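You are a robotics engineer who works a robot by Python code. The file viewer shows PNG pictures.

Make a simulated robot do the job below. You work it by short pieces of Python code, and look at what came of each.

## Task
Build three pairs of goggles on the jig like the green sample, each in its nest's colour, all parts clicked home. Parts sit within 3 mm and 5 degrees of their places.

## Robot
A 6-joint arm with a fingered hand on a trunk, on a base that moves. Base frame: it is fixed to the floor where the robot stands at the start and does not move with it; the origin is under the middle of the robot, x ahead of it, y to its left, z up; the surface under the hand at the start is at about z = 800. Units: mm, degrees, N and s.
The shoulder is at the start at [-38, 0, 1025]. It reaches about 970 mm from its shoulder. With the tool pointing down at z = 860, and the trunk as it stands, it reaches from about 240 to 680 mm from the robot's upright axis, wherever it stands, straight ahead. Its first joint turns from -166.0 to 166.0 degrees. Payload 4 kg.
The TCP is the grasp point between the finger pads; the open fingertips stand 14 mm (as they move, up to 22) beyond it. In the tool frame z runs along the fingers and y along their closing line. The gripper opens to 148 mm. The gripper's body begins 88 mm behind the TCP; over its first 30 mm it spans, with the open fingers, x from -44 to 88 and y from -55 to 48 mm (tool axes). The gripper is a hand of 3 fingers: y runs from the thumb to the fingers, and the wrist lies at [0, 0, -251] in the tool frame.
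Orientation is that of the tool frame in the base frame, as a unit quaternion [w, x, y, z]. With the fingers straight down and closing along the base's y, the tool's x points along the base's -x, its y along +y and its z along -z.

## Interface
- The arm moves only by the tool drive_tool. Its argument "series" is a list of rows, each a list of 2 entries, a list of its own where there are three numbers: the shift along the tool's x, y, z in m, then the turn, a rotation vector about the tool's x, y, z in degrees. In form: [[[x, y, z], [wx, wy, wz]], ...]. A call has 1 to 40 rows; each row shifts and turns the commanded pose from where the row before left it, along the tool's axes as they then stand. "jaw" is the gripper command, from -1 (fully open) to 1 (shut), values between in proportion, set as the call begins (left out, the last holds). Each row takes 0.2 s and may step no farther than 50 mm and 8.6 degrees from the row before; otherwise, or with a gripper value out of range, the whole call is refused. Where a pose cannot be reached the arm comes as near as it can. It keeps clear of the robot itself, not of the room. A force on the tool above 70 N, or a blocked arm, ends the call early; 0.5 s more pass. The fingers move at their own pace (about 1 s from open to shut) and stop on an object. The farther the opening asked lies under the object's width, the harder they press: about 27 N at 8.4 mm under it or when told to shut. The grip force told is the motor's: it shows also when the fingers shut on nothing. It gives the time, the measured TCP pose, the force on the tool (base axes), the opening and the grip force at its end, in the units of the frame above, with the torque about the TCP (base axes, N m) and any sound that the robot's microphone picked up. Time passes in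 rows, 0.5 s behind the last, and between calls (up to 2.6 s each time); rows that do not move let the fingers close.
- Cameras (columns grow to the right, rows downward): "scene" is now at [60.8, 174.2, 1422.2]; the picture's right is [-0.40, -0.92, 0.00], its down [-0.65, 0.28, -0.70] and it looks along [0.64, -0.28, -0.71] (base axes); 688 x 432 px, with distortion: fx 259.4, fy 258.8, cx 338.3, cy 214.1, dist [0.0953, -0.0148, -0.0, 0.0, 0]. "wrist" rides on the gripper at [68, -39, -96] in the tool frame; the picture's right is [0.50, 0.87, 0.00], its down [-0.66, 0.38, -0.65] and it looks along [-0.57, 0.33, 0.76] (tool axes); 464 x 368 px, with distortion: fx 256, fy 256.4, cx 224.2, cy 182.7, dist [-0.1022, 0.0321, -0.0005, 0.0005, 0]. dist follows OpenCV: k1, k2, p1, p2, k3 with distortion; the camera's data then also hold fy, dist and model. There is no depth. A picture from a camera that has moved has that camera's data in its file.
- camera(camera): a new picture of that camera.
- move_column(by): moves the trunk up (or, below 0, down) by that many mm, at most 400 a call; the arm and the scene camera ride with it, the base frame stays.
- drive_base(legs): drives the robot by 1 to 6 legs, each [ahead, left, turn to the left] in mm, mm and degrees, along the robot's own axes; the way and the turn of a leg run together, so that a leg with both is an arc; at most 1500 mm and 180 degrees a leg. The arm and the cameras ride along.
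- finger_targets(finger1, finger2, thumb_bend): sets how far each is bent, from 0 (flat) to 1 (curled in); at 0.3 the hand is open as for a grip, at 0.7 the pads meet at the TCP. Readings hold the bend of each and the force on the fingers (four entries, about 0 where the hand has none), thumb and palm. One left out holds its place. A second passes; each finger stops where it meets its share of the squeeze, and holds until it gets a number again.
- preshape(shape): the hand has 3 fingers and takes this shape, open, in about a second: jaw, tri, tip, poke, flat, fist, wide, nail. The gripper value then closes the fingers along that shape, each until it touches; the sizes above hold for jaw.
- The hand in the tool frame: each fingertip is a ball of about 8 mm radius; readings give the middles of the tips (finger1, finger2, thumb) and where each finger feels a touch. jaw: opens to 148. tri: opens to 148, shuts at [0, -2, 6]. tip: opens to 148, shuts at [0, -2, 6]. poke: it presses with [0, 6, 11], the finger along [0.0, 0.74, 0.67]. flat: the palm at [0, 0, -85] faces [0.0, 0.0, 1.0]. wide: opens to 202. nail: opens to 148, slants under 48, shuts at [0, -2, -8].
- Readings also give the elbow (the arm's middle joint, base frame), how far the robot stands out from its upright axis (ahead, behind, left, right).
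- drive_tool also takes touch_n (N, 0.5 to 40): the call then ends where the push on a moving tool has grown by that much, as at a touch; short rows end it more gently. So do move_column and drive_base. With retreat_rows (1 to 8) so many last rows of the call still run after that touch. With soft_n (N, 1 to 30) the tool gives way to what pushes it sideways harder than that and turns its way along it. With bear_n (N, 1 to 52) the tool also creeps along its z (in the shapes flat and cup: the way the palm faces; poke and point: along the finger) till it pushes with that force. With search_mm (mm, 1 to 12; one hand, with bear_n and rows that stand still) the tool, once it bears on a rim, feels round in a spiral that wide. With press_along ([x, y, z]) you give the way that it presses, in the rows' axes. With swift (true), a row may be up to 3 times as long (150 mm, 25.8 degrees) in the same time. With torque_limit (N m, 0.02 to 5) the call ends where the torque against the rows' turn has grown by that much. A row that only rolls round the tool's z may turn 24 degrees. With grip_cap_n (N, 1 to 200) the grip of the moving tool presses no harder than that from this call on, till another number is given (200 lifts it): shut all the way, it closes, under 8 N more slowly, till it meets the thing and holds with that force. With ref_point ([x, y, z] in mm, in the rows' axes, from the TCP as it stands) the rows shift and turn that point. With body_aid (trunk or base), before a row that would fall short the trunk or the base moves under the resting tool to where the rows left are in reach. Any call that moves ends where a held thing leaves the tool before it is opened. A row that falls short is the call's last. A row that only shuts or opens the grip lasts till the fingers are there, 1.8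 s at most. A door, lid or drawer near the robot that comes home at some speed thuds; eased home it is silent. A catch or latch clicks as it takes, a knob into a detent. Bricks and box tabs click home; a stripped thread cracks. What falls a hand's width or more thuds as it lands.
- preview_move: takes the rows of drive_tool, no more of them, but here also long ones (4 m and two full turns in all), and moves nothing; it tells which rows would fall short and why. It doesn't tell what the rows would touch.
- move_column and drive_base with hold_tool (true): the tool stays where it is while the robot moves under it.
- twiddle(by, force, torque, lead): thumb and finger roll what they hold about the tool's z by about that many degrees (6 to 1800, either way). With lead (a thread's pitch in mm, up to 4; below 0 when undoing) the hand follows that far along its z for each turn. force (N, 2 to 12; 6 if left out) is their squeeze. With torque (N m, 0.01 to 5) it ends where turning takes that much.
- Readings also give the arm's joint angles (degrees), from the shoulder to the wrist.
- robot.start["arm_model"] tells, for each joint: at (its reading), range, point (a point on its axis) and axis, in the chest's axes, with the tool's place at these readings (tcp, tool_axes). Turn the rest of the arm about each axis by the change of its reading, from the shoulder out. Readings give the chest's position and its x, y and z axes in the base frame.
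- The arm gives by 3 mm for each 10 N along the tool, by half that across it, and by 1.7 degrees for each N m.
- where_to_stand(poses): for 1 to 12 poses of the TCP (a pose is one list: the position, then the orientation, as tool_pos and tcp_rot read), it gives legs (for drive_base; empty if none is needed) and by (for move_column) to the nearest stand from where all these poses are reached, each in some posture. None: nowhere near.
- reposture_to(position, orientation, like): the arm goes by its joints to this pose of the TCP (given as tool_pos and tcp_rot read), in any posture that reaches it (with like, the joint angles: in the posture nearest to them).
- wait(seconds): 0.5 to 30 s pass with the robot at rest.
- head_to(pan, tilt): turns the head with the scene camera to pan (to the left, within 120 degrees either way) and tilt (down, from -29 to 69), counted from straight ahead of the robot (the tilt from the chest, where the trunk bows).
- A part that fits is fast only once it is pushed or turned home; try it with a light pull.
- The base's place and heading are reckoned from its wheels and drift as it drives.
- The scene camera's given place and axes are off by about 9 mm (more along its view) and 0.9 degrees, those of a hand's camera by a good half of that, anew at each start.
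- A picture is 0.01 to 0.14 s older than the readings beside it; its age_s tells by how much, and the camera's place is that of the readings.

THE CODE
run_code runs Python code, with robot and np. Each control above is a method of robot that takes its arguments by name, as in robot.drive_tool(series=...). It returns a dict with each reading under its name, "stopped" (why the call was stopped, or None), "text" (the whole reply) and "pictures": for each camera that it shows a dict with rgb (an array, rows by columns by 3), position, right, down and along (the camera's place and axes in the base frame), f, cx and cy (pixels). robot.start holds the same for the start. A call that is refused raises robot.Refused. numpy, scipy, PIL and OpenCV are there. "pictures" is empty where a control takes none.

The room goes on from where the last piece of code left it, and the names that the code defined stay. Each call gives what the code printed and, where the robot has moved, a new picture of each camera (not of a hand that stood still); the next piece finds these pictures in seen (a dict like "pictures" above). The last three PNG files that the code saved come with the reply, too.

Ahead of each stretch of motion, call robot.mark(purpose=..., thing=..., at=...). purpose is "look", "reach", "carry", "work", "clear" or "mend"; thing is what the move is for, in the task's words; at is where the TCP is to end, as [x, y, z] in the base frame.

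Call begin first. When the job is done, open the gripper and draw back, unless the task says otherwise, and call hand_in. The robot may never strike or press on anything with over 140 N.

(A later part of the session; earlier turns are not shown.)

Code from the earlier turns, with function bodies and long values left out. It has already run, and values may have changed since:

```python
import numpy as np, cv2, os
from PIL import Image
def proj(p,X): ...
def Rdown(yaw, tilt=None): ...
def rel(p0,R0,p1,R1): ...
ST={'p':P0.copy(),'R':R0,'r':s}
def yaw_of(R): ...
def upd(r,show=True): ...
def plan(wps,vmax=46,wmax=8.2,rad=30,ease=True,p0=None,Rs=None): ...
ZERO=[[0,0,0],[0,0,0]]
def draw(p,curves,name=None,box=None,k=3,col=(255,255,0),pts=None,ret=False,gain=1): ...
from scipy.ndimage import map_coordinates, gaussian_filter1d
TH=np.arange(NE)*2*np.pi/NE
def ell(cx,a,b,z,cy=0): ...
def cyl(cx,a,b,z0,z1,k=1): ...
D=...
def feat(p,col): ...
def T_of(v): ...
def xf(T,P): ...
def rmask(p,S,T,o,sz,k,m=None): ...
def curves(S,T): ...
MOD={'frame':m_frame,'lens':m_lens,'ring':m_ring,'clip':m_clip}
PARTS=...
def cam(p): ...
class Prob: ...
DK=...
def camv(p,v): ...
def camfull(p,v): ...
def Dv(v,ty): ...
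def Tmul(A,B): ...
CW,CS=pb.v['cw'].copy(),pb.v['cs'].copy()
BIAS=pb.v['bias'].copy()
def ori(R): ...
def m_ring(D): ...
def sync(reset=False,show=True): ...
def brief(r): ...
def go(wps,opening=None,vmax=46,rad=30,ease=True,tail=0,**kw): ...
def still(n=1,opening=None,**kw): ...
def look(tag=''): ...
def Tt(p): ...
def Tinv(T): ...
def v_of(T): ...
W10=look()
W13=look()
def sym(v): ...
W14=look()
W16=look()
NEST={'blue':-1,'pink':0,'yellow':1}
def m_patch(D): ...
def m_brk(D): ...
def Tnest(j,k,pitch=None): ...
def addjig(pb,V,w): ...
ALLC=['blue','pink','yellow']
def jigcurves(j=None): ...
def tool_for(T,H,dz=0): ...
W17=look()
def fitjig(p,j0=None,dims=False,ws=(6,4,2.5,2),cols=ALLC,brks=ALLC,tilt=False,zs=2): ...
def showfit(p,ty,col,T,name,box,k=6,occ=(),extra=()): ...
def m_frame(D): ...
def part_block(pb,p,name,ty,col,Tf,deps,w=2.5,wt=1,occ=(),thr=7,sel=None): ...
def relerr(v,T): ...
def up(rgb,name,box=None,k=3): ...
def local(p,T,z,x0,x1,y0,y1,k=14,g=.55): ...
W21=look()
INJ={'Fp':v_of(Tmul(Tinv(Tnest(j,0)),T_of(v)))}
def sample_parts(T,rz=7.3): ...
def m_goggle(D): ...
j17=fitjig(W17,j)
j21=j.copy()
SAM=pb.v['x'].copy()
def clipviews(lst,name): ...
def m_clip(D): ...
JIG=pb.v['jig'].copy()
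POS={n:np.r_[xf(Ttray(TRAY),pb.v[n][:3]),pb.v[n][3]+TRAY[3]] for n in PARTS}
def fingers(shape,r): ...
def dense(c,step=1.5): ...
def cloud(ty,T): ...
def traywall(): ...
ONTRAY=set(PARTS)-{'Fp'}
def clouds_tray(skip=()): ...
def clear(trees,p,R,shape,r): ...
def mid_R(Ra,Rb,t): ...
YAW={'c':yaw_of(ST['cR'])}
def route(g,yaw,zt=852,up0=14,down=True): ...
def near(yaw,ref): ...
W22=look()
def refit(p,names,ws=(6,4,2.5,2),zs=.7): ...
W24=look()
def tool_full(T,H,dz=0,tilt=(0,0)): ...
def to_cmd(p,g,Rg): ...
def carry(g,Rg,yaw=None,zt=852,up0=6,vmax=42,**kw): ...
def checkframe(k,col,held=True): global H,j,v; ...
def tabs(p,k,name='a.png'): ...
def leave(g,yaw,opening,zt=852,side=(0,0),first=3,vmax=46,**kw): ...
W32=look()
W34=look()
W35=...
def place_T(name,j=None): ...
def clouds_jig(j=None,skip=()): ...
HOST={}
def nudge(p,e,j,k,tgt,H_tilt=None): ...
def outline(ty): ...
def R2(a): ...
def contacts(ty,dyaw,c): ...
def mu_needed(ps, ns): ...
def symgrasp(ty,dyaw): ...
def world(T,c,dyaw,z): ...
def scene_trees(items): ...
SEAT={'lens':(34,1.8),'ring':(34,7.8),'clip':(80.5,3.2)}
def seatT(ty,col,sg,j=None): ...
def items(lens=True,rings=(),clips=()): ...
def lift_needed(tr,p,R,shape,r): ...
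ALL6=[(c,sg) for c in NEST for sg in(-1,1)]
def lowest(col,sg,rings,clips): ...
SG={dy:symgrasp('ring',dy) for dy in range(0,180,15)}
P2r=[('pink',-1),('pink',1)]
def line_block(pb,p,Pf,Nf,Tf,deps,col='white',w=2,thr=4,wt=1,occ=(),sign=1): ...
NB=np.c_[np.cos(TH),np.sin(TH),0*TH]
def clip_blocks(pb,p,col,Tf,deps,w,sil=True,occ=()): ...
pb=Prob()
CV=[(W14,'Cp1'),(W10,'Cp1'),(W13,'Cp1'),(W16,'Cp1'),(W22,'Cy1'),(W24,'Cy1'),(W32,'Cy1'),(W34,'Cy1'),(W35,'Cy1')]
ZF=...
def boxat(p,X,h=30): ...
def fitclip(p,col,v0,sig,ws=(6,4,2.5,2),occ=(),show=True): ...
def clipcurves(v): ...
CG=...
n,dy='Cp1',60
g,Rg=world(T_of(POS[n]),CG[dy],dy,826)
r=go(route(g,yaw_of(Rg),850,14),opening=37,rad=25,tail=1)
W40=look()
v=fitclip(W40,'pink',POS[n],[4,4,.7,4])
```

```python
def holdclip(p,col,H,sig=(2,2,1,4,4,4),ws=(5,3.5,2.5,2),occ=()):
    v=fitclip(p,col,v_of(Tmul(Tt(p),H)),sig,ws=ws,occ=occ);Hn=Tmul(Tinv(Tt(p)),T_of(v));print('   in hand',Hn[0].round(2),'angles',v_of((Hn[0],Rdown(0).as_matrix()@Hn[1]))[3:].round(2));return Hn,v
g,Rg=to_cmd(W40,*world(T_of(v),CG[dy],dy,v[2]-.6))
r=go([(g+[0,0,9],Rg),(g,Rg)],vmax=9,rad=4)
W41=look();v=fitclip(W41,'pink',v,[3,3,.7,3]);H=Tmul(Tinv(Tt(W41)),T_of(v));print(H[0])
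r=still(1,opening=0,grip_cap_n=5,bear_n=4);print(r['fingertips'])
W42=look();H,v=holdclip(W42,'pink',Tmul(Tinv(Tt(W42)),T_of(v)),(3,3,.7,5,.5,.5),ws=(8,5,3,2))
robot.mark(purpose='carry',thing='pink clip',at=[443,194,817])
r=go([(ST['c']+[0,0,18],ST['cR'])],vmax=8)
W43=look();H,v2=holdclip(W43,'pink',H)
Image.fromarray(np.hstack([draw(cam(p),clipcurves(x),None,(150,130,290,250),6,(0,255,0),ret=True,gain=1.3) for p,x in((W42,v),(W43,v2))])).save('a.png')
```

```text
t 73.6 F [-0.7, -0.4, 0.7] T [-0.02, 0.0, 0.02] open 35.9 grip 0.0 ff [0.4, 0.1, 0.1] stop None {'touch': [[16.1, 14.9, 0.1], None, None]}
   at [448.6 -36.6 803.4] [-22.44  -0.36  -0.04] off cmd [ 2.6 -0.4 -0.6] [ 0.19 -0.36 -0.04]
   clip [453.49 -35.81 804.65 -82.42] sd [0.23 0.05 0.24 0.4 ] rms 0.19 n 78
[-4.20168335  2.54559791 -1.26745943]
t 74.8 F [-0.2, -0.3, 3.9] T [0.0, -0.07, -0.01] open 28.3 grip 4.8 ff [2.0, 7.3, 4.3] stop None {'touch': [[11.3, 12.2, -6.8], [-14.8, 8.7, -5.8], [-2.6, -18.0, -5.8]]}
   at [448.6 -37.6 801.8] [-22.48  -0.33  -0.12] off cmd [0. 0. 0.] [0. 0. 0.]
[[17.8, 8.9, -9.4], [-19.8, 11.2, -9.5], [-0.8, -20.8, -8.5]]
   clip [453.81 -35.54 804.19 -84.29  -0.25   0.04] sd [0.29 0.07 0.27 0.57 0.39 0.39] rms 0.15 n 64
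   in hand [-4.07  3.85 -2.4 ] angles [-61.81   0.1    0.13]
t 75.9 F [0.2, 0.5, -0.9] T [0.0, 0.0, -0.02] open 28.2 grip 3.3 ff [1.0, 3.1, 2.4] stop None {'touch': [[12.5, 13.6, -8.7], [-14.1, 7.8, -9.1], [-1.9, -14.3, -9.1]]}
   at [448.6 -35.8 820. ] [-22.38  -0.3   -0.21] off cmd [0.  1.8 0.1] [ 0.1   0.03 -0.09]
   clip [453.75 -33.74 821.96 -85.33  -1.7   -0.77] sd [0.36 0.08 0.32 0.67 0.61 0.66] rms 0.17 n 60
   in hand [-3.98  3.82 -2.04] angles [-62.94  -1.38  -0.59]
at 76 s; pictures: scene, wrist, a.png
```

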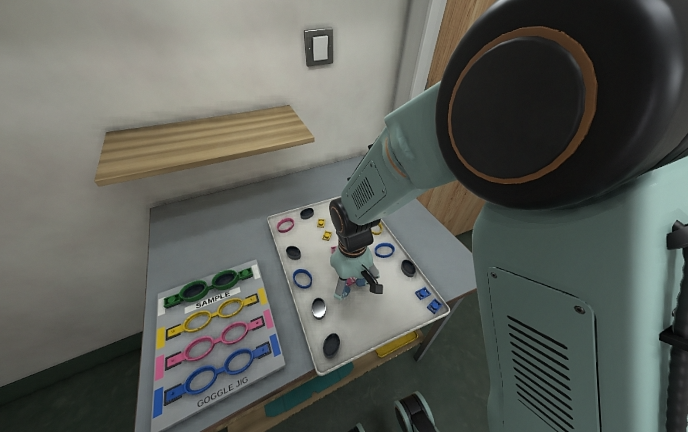

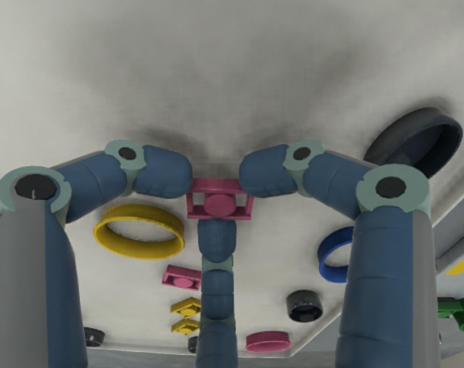

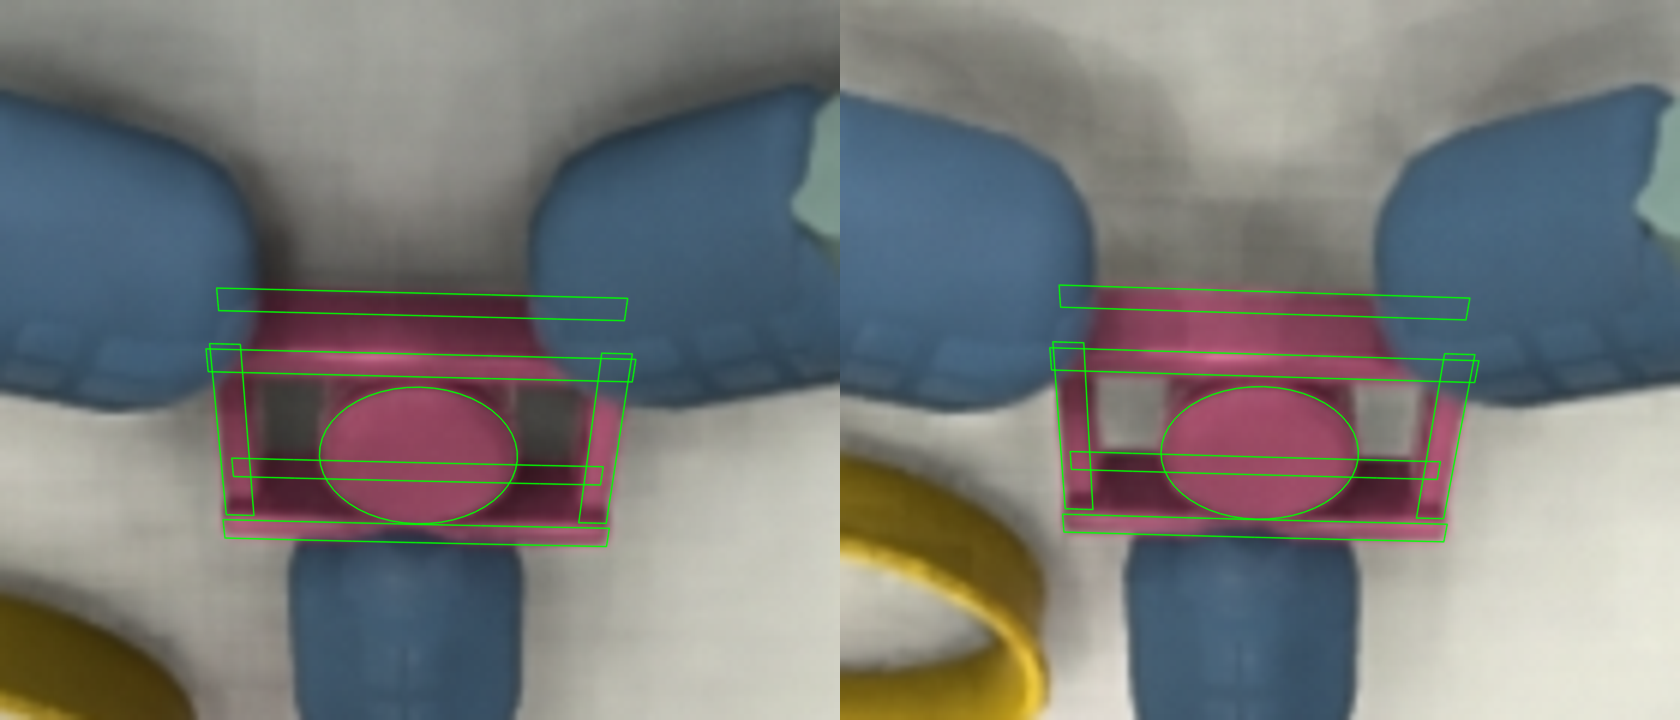

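```python
ONTRAY.discard('Cp1');HOST['Cp1']=('Fp',1)
SEAT['clip']=(80.5,3.2)
def all_occ(j,skip=()):
    o=[]
    for n in INJ:
        if n in skip: continue
        if n[0]=='F': o.append((m_frame(D),place_T(n,j)))
        else: o.append((MOD[PARTS[n][0]](D),Tmul(place_T(HOST[n][0],j),T_of(INJ[n][:4]))))
    return o
def locate(p,f,held=(),ws=(6,4,2.5,2),show=True):
    "jig and frame f, fitted together in picture p; returns the frame's pose"
    pb=Prob();pb.add('cw',CW,1e-6);pb.add('bias',BIAS,1e-6);pb.add('jig',np.r_[JIG[:4],0,0],[3,3,2,.5,.1,.1])
    FS=[n for n in INJ if n[0]=='F']
    for n in FS: pb.add(n,INJ[n][[0,1,3]],[.3,.3,.15])
    def TF(v,n): return Tmul(Tnest(v['jig'],NEST[PARTS[n][1]]),T_of([v[n][0],v[n][1],0.2,v[n][2]]))
    for w in ws:
        jj=pb.v['jig'];pb.bl=[];p['occ']=list(held)+all_occ(jj);addjig(pb,[(p,ALLC,ALLC)],w)
        for n in FS: part_block(pb,p,n,'frame',PARTS[n][1],lambda v,n=n:TF(v,n),['jig',n],w=w,occ=list(held)+all_occ(jj,FS)+[(m_patch(D),Tnest(jj,NEST[PARTS[n][1]]))])
        pb.solve(2,c=max(.5,w/3.5))
    locate.j=pb.v['jig'].copy();locate.pb=pb
    if show: print('   jig',pb.v['jig'].round(2),f,'in nest',pb.v[f].round(2),'rms %.2f n %d'%(pb.rms,pb.n))
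    return TF(pb.v,f)
def checkclip(name,held=True):
    global H,v,TS
    f,sg=HOST[name];col=PARTS[name][1];p=look()
    Tc=Tmul(Tt(p),H) if held else T_of(v)
    Tf=locate(p,f,[(m_clip(D),Tc)]);TS=Tmul(Tf,T_of([sg*80.5,0,3.0,0]));oc=[(m_frame(D),Tf),(m_patch(D),Tnest(locate.j,NEST[col]))]
    if held: H,v=holdclip(p,col,H,(.7,.7,.5,2,2,2),ws=(3.5,2.5,2),occ=oc)
    else:
        v=fitclip(p,col,v_of(Tmul(TS,T_of(checkclip.e*[1,1,.6,1,.3,.3]))),[1.5,1.5,1.5,4,4,4],ws=(5,3.5,2.5,2),occ=oc)
    e=relerr(v,TS);checkclip.e=e
    draw(cam(p),clipcurves(v)+[(c,(255,255,0)) for c in curves([cyl(0,2.6,2.6,0,4.8,.7)],TS)],'a.png',box=(110,70,330,270),k=6,col=(0,255,0),gain=1.3)
    return p,e
TS=Tmul(place_T('Fp'),T_of([80.5,0,3.2,0]));tr=clouds_jig()
for pit in(0,4,6):
  for h in(1,2,3):
    g,Rg=tool_full(TS,H,h,(0,pit));print(pit,h,clear(tr,g+[0,0,.8],Rg,'nail',[20,22.7,21])[:2])
g,Rg=tool_full(TS,H,11,(0,4));print(g,ori(Rg))
r=carry(g,Rg,zt=846,tail=1)
W44,e=checkclip('Cp1')
```

```text
0 1 [(0.3, 'rails', 0), (0.4, 'Fp', 0)]
0 2 [(1.0, 'Fp', 0), (1.2, 'rails', 0)]
0 3 [(1.5, 'Fp', 0), (2.1, 'rails', 0)]
4 1 [(-0.3, 'rails', 2), (1.4, 'Fp', 0)]
4 2 [(0.4, 'rails', 2), (1.9, 'Fp', 0)]
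4 3 [(1.2, 'rails', 2), (2.5, 'Fp', 0)]
6 1 [(-0.7, 'rails', 2), (1.9, 'Fp', 0)]
6 2 [(-0.0, 'rails', 2), (2.4, 'Fp', 0)]
6 3 [(0.7, 'rails', 2), (3.0, 'Fp', 0)]
[443.10380829 192.9237458  824.05953402] [-25.95   1.29   4.61]
t 78.0 F [0.5, 0.0, -0.8] T [-0.01, -0.03, 0.01] open 27.5 grip 3.1 ff [1.2, 3.2, 2.1] stop None {'touch': [[11.5, 12.5, -9.2], [-13.2, 8.3, -8.4], [-1.0, -15.5, -8.0]]}
   at [441.5 193.4 823.5] [-25.84   1.48   4.69] off cmd [-1.6  0.4 -0.5] [0.11 0.19 0.08]
   jig [446.49 274.16 811.2  -88.76   0.06   0.  ] Fp in nest [-0.25 -0.28  0.09] rms 0.28 n 571
   clip [446.66 195.14 825.88 -90.46   2.04   5.11] sd [0.34 0.09 0.28 0.69 0.57 0.63] rms 0.23 n 62
   in hand [-3.81  4.01 -2.05] angles [-64.63   0.6    0.4 ]
   part in its place: along -1.25 across -1.37 up 11.49 yaw -1.71 tilt 2.0 5.1
at 78 s; pictures: scene, wrist, a.png
```

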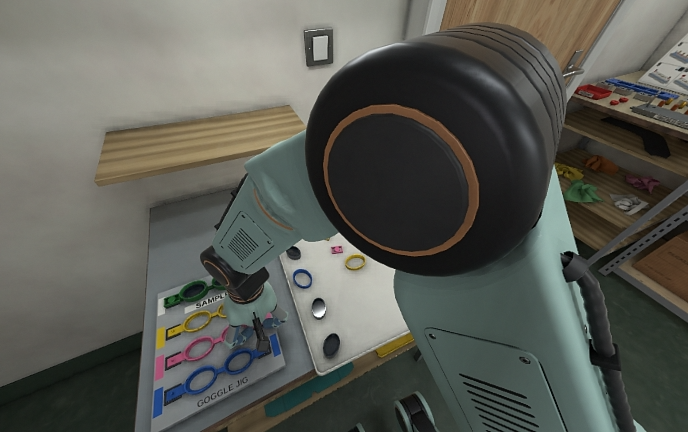

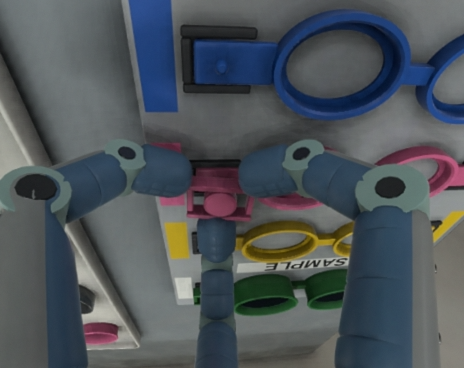

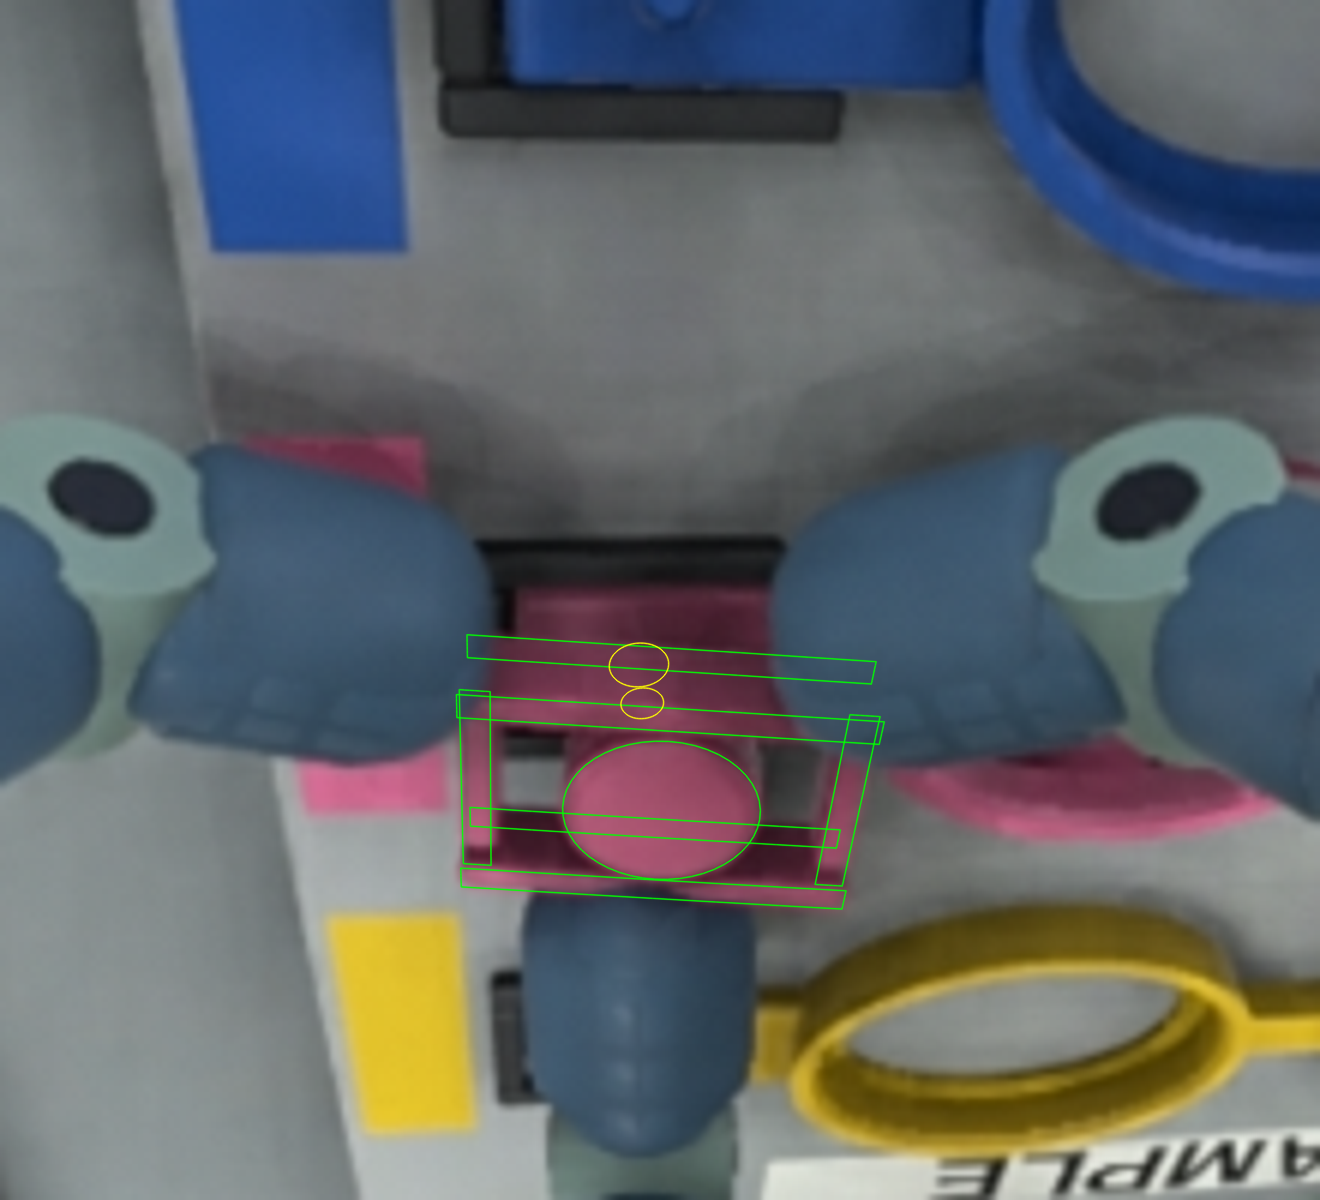

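```python
def cmd_for(p,T,H,dz,tilt=(0,0)):
    "command that takes the held part from where picture p shows it to T"
    g,Rg=tool_full(T,H,dz,tilt);return ST['c']+(g-p['q']),(Rg*p['qR'].inv())*ST['cR']
g,Rg=cmd_for(W44,TS,H,0,(.5,1))
r=go([(g+[0,0,6.5],Rg),(g+[0,0,-1.5],Rg)],vmax=2.5,ease=False,rad=1,touch_n=3)
W45,e=checkclip('Cp1')
```

```text
t 79.9 F [-0.1, -2.5, -0.1] T [0.0, -0.03, -0.02] open 27.7 grip 5.1 ff [1.2, 3.7, 3.5] stop stopped in row 6: the force on the tool changed by as much as was asked; the commanded pose now lies on the row's line, as far along as the tool got {'touch': [[11.4, 11.9, -8.9], [-13.0, 6.9, -9.5], [-0.7, -14.5, -9.7]], 'heard': 'snap'}
   at [443.5 193.1 815.3] [-24.    -0.3    0.69] off cmd [0. 0. 0.] [0. 0. 0.]
   jig [446.63 275.31 813.36 -88.82   0.11  -0.01] Fp in nest [-0.71 -0.15  0.04] rms 0.28 n 503
   clip [448.32 194.96 817.72 -89.12  -0.09   0.62] sd [0.37 0.1  0.33 0.71 0.59 0.65] rms 0.24 n 55
   in hand [-3.64  3.74 -2.43] angles [-65.11   0.21  -0.08]
   part in its place: along 0.57 across 0.14 up 1.14 yaw -0.34 tilt -0.2 0.6
at 80 s; pictures: scene, wrist, a.png
```

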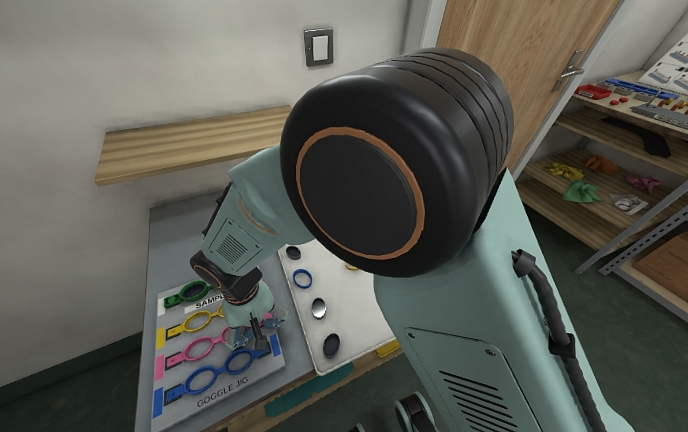

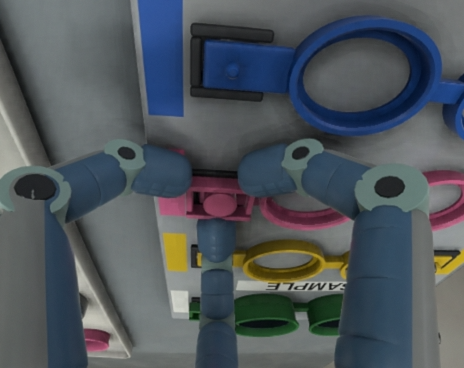

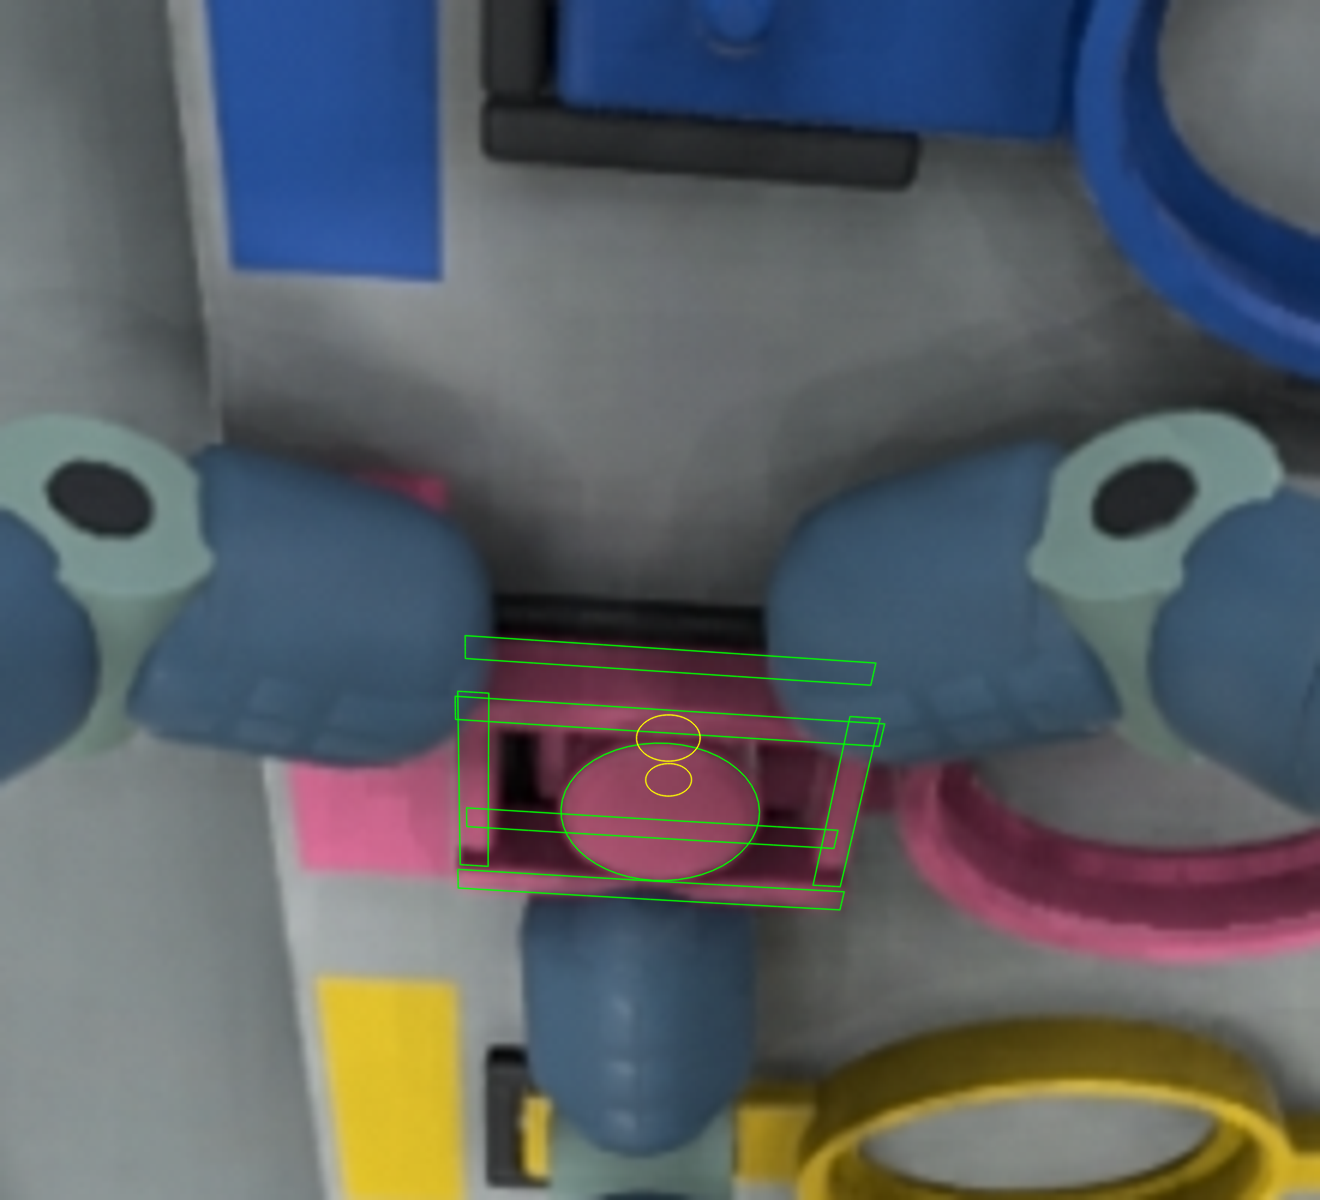

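```python
robot.mark(purpose='clear',thing='pink clip',at=list(ST['c']+[0,0,30]))
r=still(1,opening=35,grip_cap_n=200)
W46,e=checkclip('Cp1',False)
for p,jj in((W17,j17),(W21,j21)):
    Ts=Tmul(Tmul(T_of(jj),T_of(SAM)),T_of([80.5,0,3.2,0]));vs=fitclip(p,'green',v_of(Ts)[:4],[.3,.3,2,.5],occ=[(m_goggle(D),Tmul(T_of(jj),T_of(SAM)))]);relerr(vs,Ts)
```

```text
t 81.0 F [0.3, 0.2, -0.5] T [-0.01, -0.03, -0.03] open 34.6 grip 0.1 ff [0.0, 0.0, 0.0] stop None {'mean force': [0.08, -0.43, 0.25]}
   at [443.5 193.6 815.1] [-23.99  -0.3    0.69] off cmd [ 0.   0.5 -0.2] [0.01 0.   0.  ]
   jig [446.57 275.32 813.21 -88.84   0.12  -0.06] Fp in nest [-0.62 -0.02  0.03] rms 0.28 n 536
   clip [447.74 194.83 818.29 -89.32  -0.64   0.19] sd [0.57 0.12 0.5  0.74 0.69 0.69] rms 0.20 n 56
   part in its place: along 0.62 across -0.48 up 1.79 yaw -0.51 tilt -0.8 0.3
   clip [582.63 198.18 816.45 -88.49] sd [0.24 0.25 0.17 0.49] rms 0.29 n 49
   part in its place: along 0.31 across -0.32 up 1.97 yaw -0.06 tilt -0.1 -0.2
   clip [584.2  196.43 817.15 -88.42] sd [0.25 0.26 0.15 0.5 ] rms 0.39 n 46
   part in its place: along 0.20 across -0.24 up 2.08 yaw -0.06 tilt -0.0 -0.1
at 81 s; pictures: scene, wrist, a.png
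```

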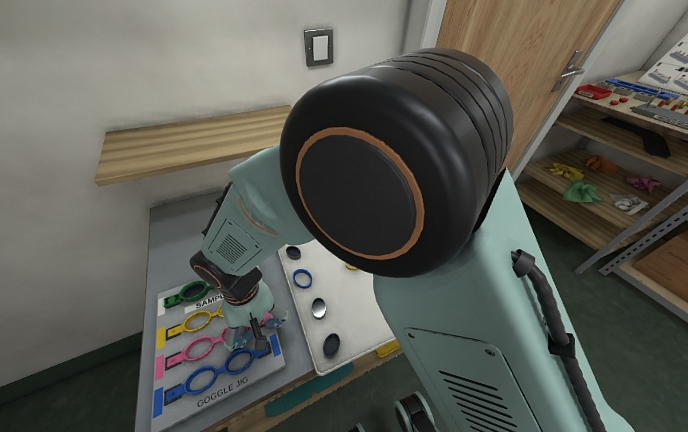

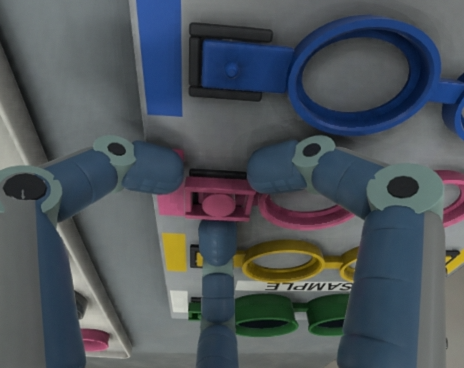

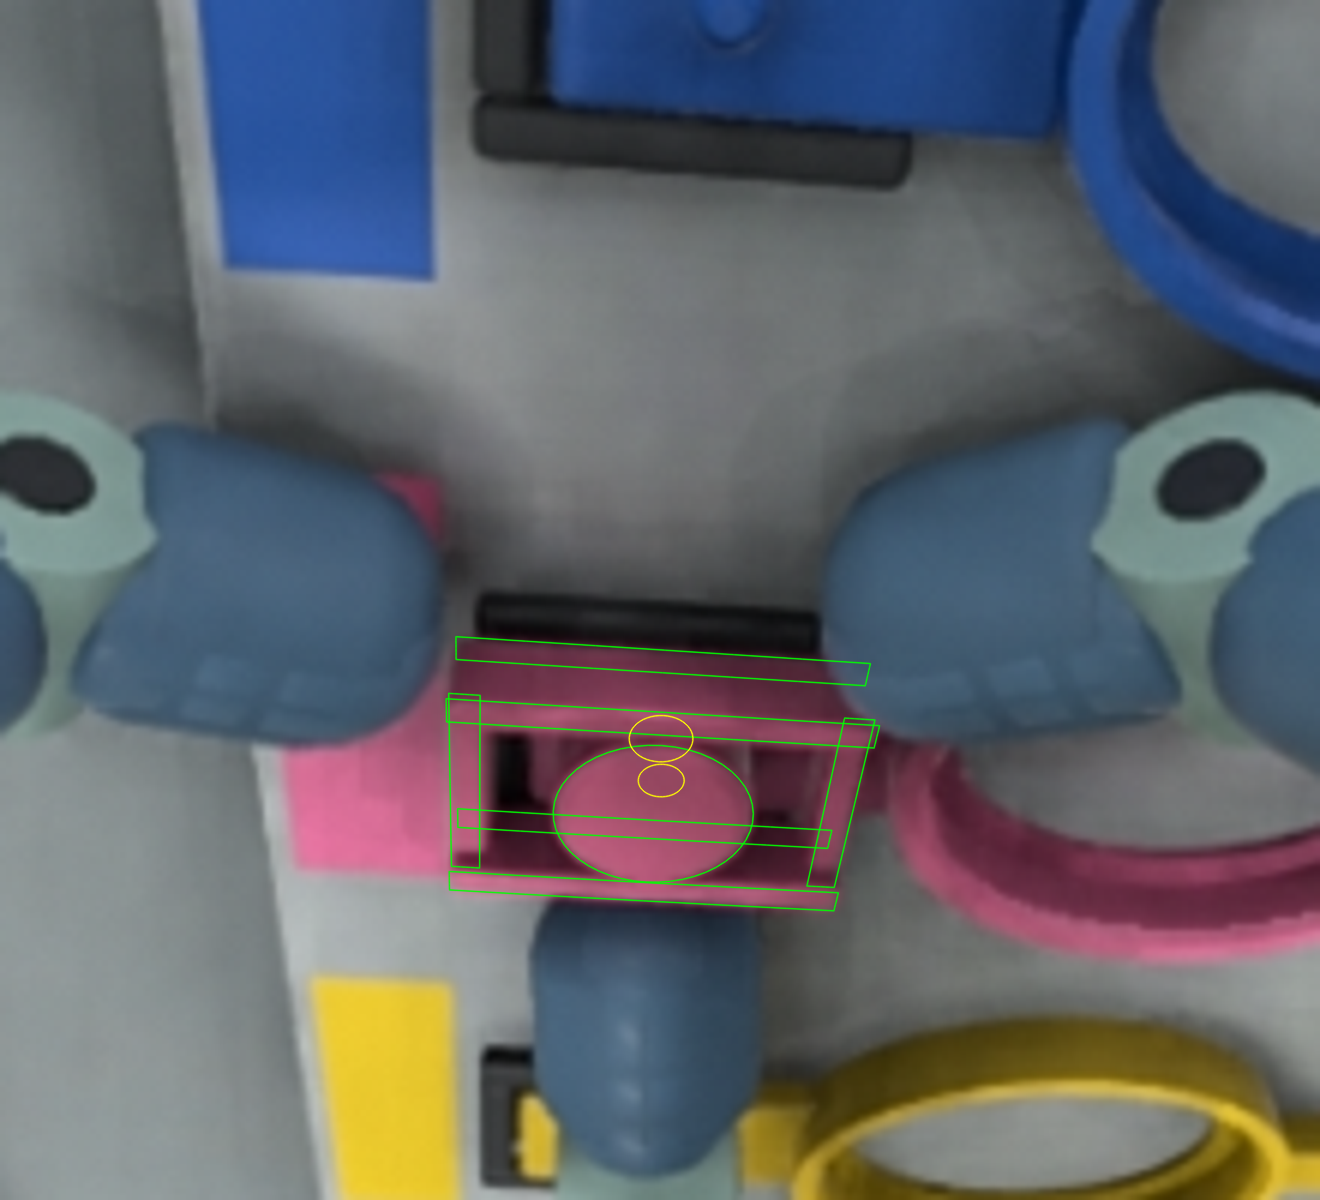

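```python
SEAT['clip']=(80.8,4.4);INJ['Cp1']=np.array([80.8,0,4.4,0]);INJ['Fp'][[0,1,3]]=[-.5,0,.03]
def checkclip(name,held=True):
    global H,v,TS
    f,sg=HOST[name];col=PARTS[name][1];p=look()
    Tc=Tmul(Tt(p),H) if held else T_of(v)
    Tf=locate(p,f,[(m_clip(D),Tc)]);TS=Tmul(Tf,T_of([sg*80.8,0,4.2,0]));oc=[(m_frame(D),Tf),(m_patch(D),Tnest(locate.j,NEST[col]))]
    if held: H,v=holdclip(p,col,H,(.7,.7,.4,2,1.5,1.5),ws=(3.5,2.5,2),occ=oc)
    else: v=fitclip(p,col,v_of(Tmul(TS,T_of(checkclip.e*[1,1,.6,1,.3,.3]))),[1.5,1.5,1.5,4,3,3],ws=(5,3.5,2.5,2),occ=oc)
    e=relerr(v,TS);checkclip.e=e
    draw(cam(p),clipcurves(v)+[(c,(255,255,0)) for c in curves([cyl(0,2.6,2.6,-1,3.8,.7)],TS)],'a.png',box=(110,70,330,270),k=5,col=(0,255,0),gain=1.3)
    return p,e
def pickclip(n,dy,ref):
    global H,v
    col=PARTS[n][1];g,Rg=world(T_of(POS[n]),CG[dy],dy,826);print(clear(clouds_tray([n]),g-[0,0,22],Rg,'nail',26.5))
    robot.mark(purpose='reach',thing=col+' clip',at=[g[0],g[1],803])
    r=leave(g,near(yaw_of(Rg),ref),36,zt=846)
    p=look();v=fitclip(p,col,POS[n],[4,4,.7,4],ws=(8,5,3,2));POS[n]=v
    draw(cam(p),clipcurves(v),'b.png',box=(120,70,320,270),k=4,col=(0,255,0),gain=1.3);return p
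def graspclip(n,dy,p):
    global H,v
    col=PARTS[n][1];g,Rg=to_cmd(p,*world(T_of(v),CG[dy],dy,v[2]-1.))
    r=go([(g+[0,0,9],Rg),(g,Rg)],vmax=9,rad=4)
    p=look();v=fitclip(p,col,v,[3,3,.7,3]);H=Tmul(Tinv(Tt(p)),T_of(v));print(H[0])
    r=still(1,opening=0,grip_cap_n=5,bear_n=4)
    p=look();H,v=holdclip(p,col,Tmul(Tinv(Tt(p)),T_of(v)),(3,3,.7,5,.5,.5),ws=(8,5,3,2))
    draw(cam(p),clipcurves(v),'c.png',(150,130,290,250),6,(0,255,0),gain=1.3)
    return r['finger_force']>2.5 and 22<r['opening']<34 and H[0][2]<0
def lift_carry(g,Rg,zt=846,tail=1):
    c=ST['c']+[0,0,9];pre=[rel(ST['c'],ST['cR'],ST['c']+[0,0,3],ST['cR']),rel(ST['c']+[0,0,3],ST['cR'],c,ST['cR'])]
    ST['c']=c;y=near(yaw_of(Rg),YAW['c']);w=route(g,y,zt,16);w[-1]=(np.array(g),Rg)
    r=robot.drive_tool(series=pre+plan(w,vmax=44,rad=25,p0=c,Rs=ST['cR'])+[ZERO]*tail);upd(r,False);brief(r);ST['c'],ST['cR']=np.array(g,float),Rg;sync(bool(r['stopped']));return r
def carryclip(n,f,sg):
    HOST[n]=(f,sg);ONTRAY.discard(n);T=Tmul(place_T(f),T_of([sg*80.8,0,4.4,0]));g,Rg=tool_full(T,H,10.5)
    robot.mark(purpose='carry',thing=PARTS[n][1]+' clip',at=list(g-[0,0,10.5]))
    r=lift_carry(g,Rg)
    if not r['stopped']: return checkclip(n)
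p=pickclip('Cp2',120,0)
```

```text
[(5.4, 'Y1', 0), (10.6, 'Cy1', 1), (51.4, 'L3', 1)]
t 83.7 F [-0.8, 0.1, -0.3] T [-0.05, -0.03, 0.0] open 35.4 grip 0.0 ff [0.0, 0.0, 0.0] stop None 
   at [570.9 -53.3 825.1] [16.62  0.04 -0.2 ] off cmd [ 0.8 -1.1 -0.9] [ 0.02  0.04 -0.2 ]
   clip [ 565.14  -50.85  803.34 -103.31] sd [0.16 0.17 0.31 0.45] rms 0.27 n 80
at 84 s; pictures: scene, wrist, b.png
```

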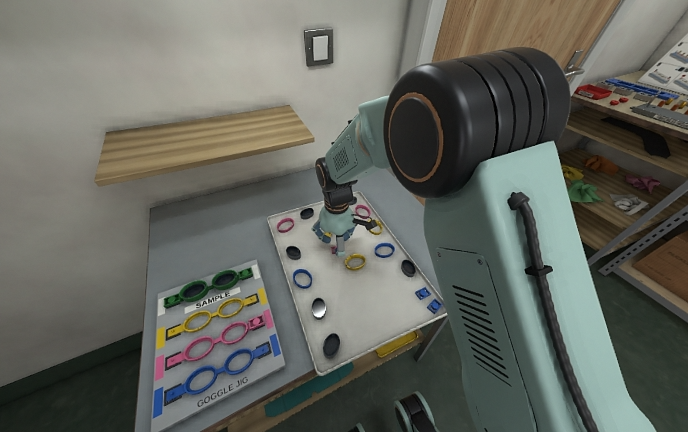

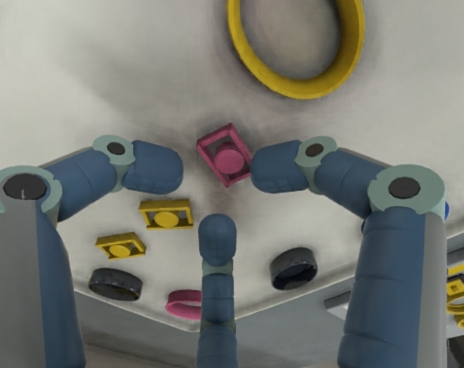

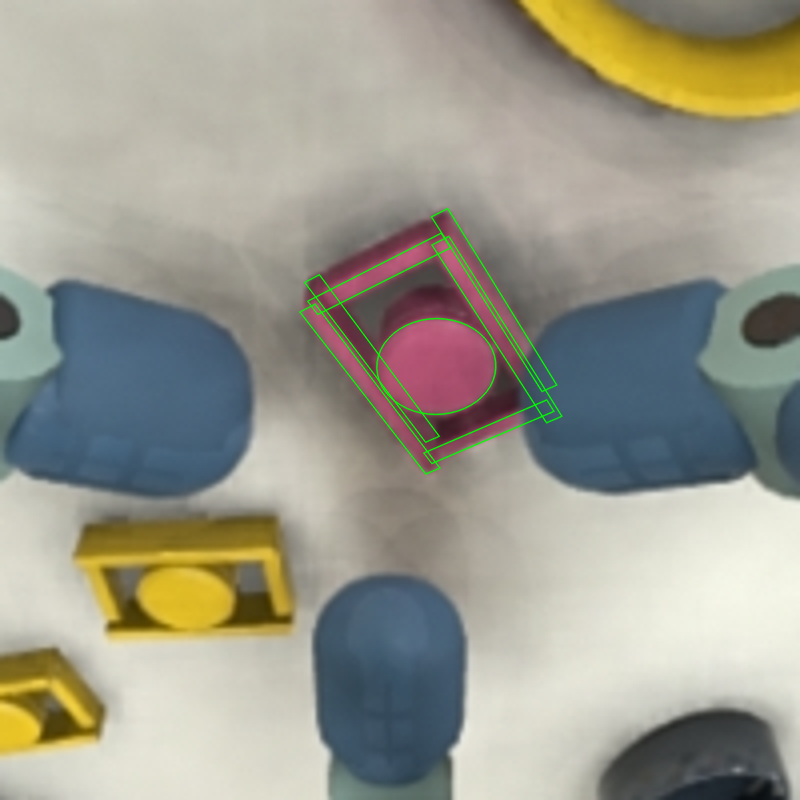

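```python
import inspect
ok=graspclip('Cp2',120,p);print(ok,H[0],v)
```

```text
t 84.8 F [-0.1, -0.6, 1.1] T [0.0, 0.05, -0.02] open 35.8 grip 0.1 ff [1.3, 0.6, 0.1] stop None {'touch': [[17.8, 10.2, 0.1], [-16.4, 13.9, 0.2], None]}
   at [567.6 -50.  803.6] [16.54  0.13 -0.03] off cmd [-1.6  0.9  0.4] [-0.13  0.13 -0.03]
   clip [ 564.15  -49.76  804.57 -105.1 ] sd [0.14 0.15 0.22 0.38] rms 0.24 n 77
[ 3.26812886  1.2653594  -0.98115042]
t 86.2 F [-1.5, 0.3, 5.9] T [0.0, 0.05, 0.0] open 27.7 grip 4.6 ff [7.7, 3.2, 3.9] stop None {'touch': [[14.6, 8.5, -5.1], [-15.3, 6.6, -8.4], [2.5, -17.4, -3.1]]}
   at [567.8 -50.5 803.2] [16.48  0.13 -0.03] off cmd [0. 0. 0.] [0. 0. 0.]
   clip [ 562.6   -51.3   805.72 -114.27   -0.22    0.31] sd [0.22 0.21 0.31 0.67 0.42 0.36] rms 0.22 n 68
   in hand [ 5.21  0.7  -2.53] angles [-130.75   -0.34    0.28]
True [ 5.2116838   0.70083133 -2.5332888 ] [ 562.59999282  -51.29668709  805.71607698 -114.27021564   -0.21894353    0.3108077 ]
at 86 s; pictures: scene, wrist, c.png
```

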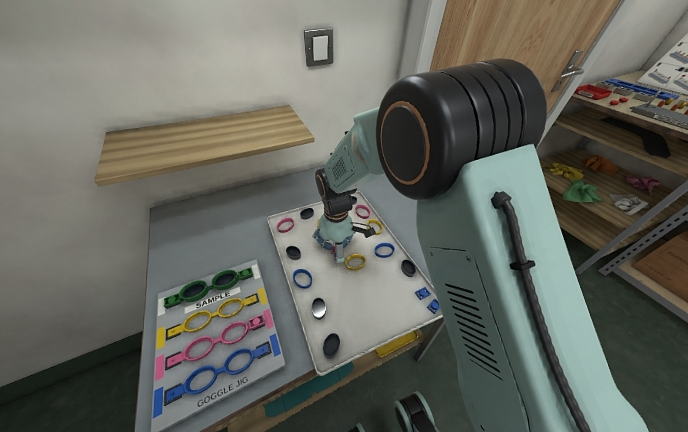

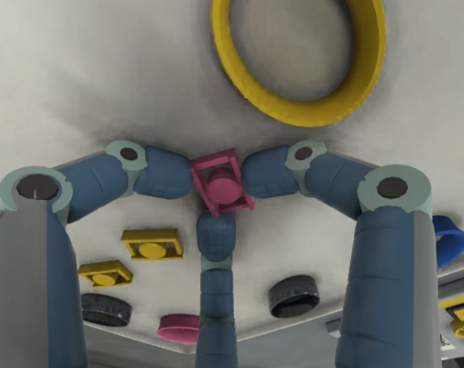

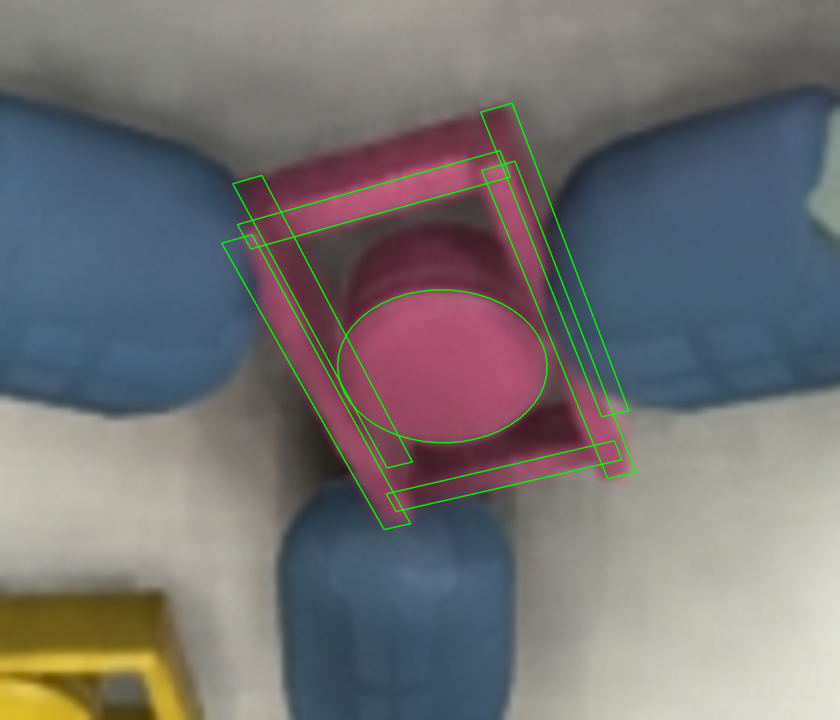

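```python
p,e=carryclip('Cp2','Fp',-1);print(e,H[0])
```

```text
t 89.6 F [-0.2, -0.1, -0.5] T [0.0, -0.04, 0.0] open 24.3 grip 4.3 ff [4.1, 0.6, 3.9] stop None {'touch': [[11.9, 4.1, -8.2], [-12.1, 3.5, -5.9], [4.1, -14.9, -8.3]]}
   at [446.9 357.1 820.6] [42.   0.2 -0.2] off cmd [-2.1 -1.6 -3.9] [ 0.03 -0.15  0.07]
   jig [446.04 273.83 812.23 -88.87   0.01   0.02] Fp in nest [-0.53  0.13  0.19] rms 0.30 n 419
   clip [444.17 353.08 822.85 -94.13  -2.25  -3.4 ] sd [0.18 0.33 0.33 0.98 1.09 0.76] rms 1.57 n 55
   in hand [ 4.7  -1.23 -2.22] angles [-136.06   -2.46   -3.21]
   part in its place: along 2.05 across -0.18 up 6.20 yaw -5.38 tilt -2.3 -3.4
[ 2.0541973  -0.178398    6.19850923 -5.3830876  -2.25957547 -3.4139847 ] [ 4.70310832 -1.22580033 -2.22261215]
at 90 s; pictures: scene, wrist, a.png
```

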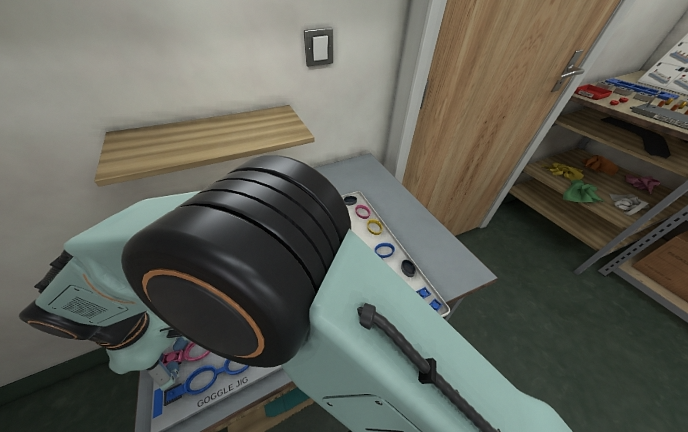

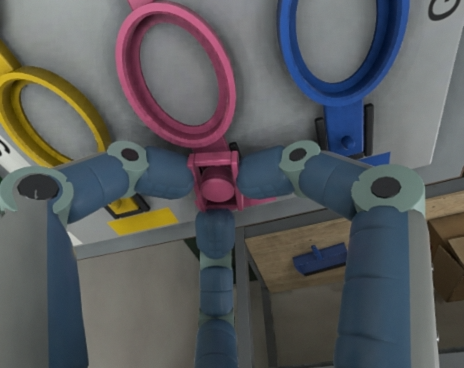

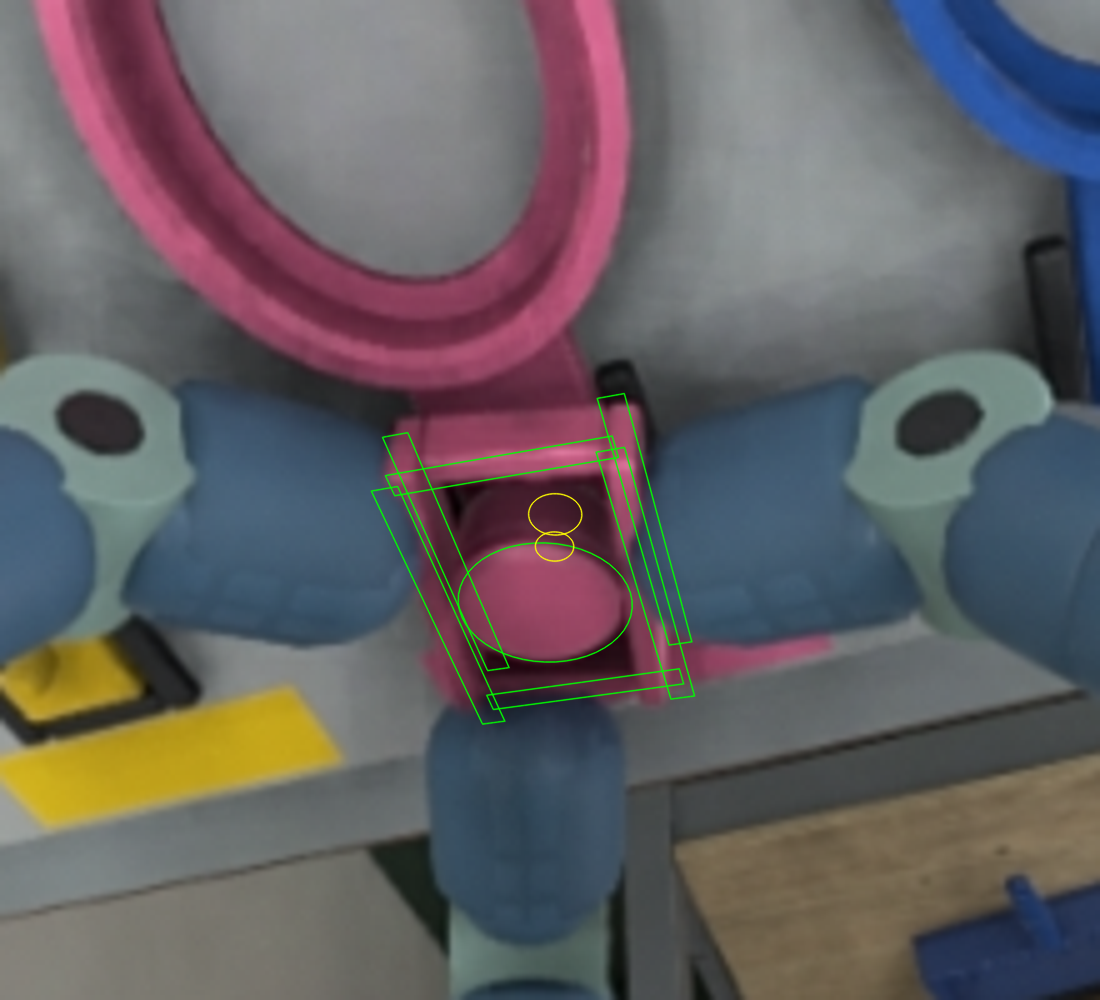

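```python
print(CG)
from PIL import Image
im=p['rgb'][130:230,165:270]
Image.fromarray(np.clip(im.astype(float)*1.3,0,255).astype(np.uint8)).resize((1050,1000),Image.BICUBIC).save('a.png')
```

```text
{0: array([0., 5.]), 60: array([ 0., -5.]), 120: array([0., 5.]), 180: array([ 0., -5.]), -60: array([ 0., -5.]), -120: array([0., 5.])}
at 90 s; pictures: a.png
```

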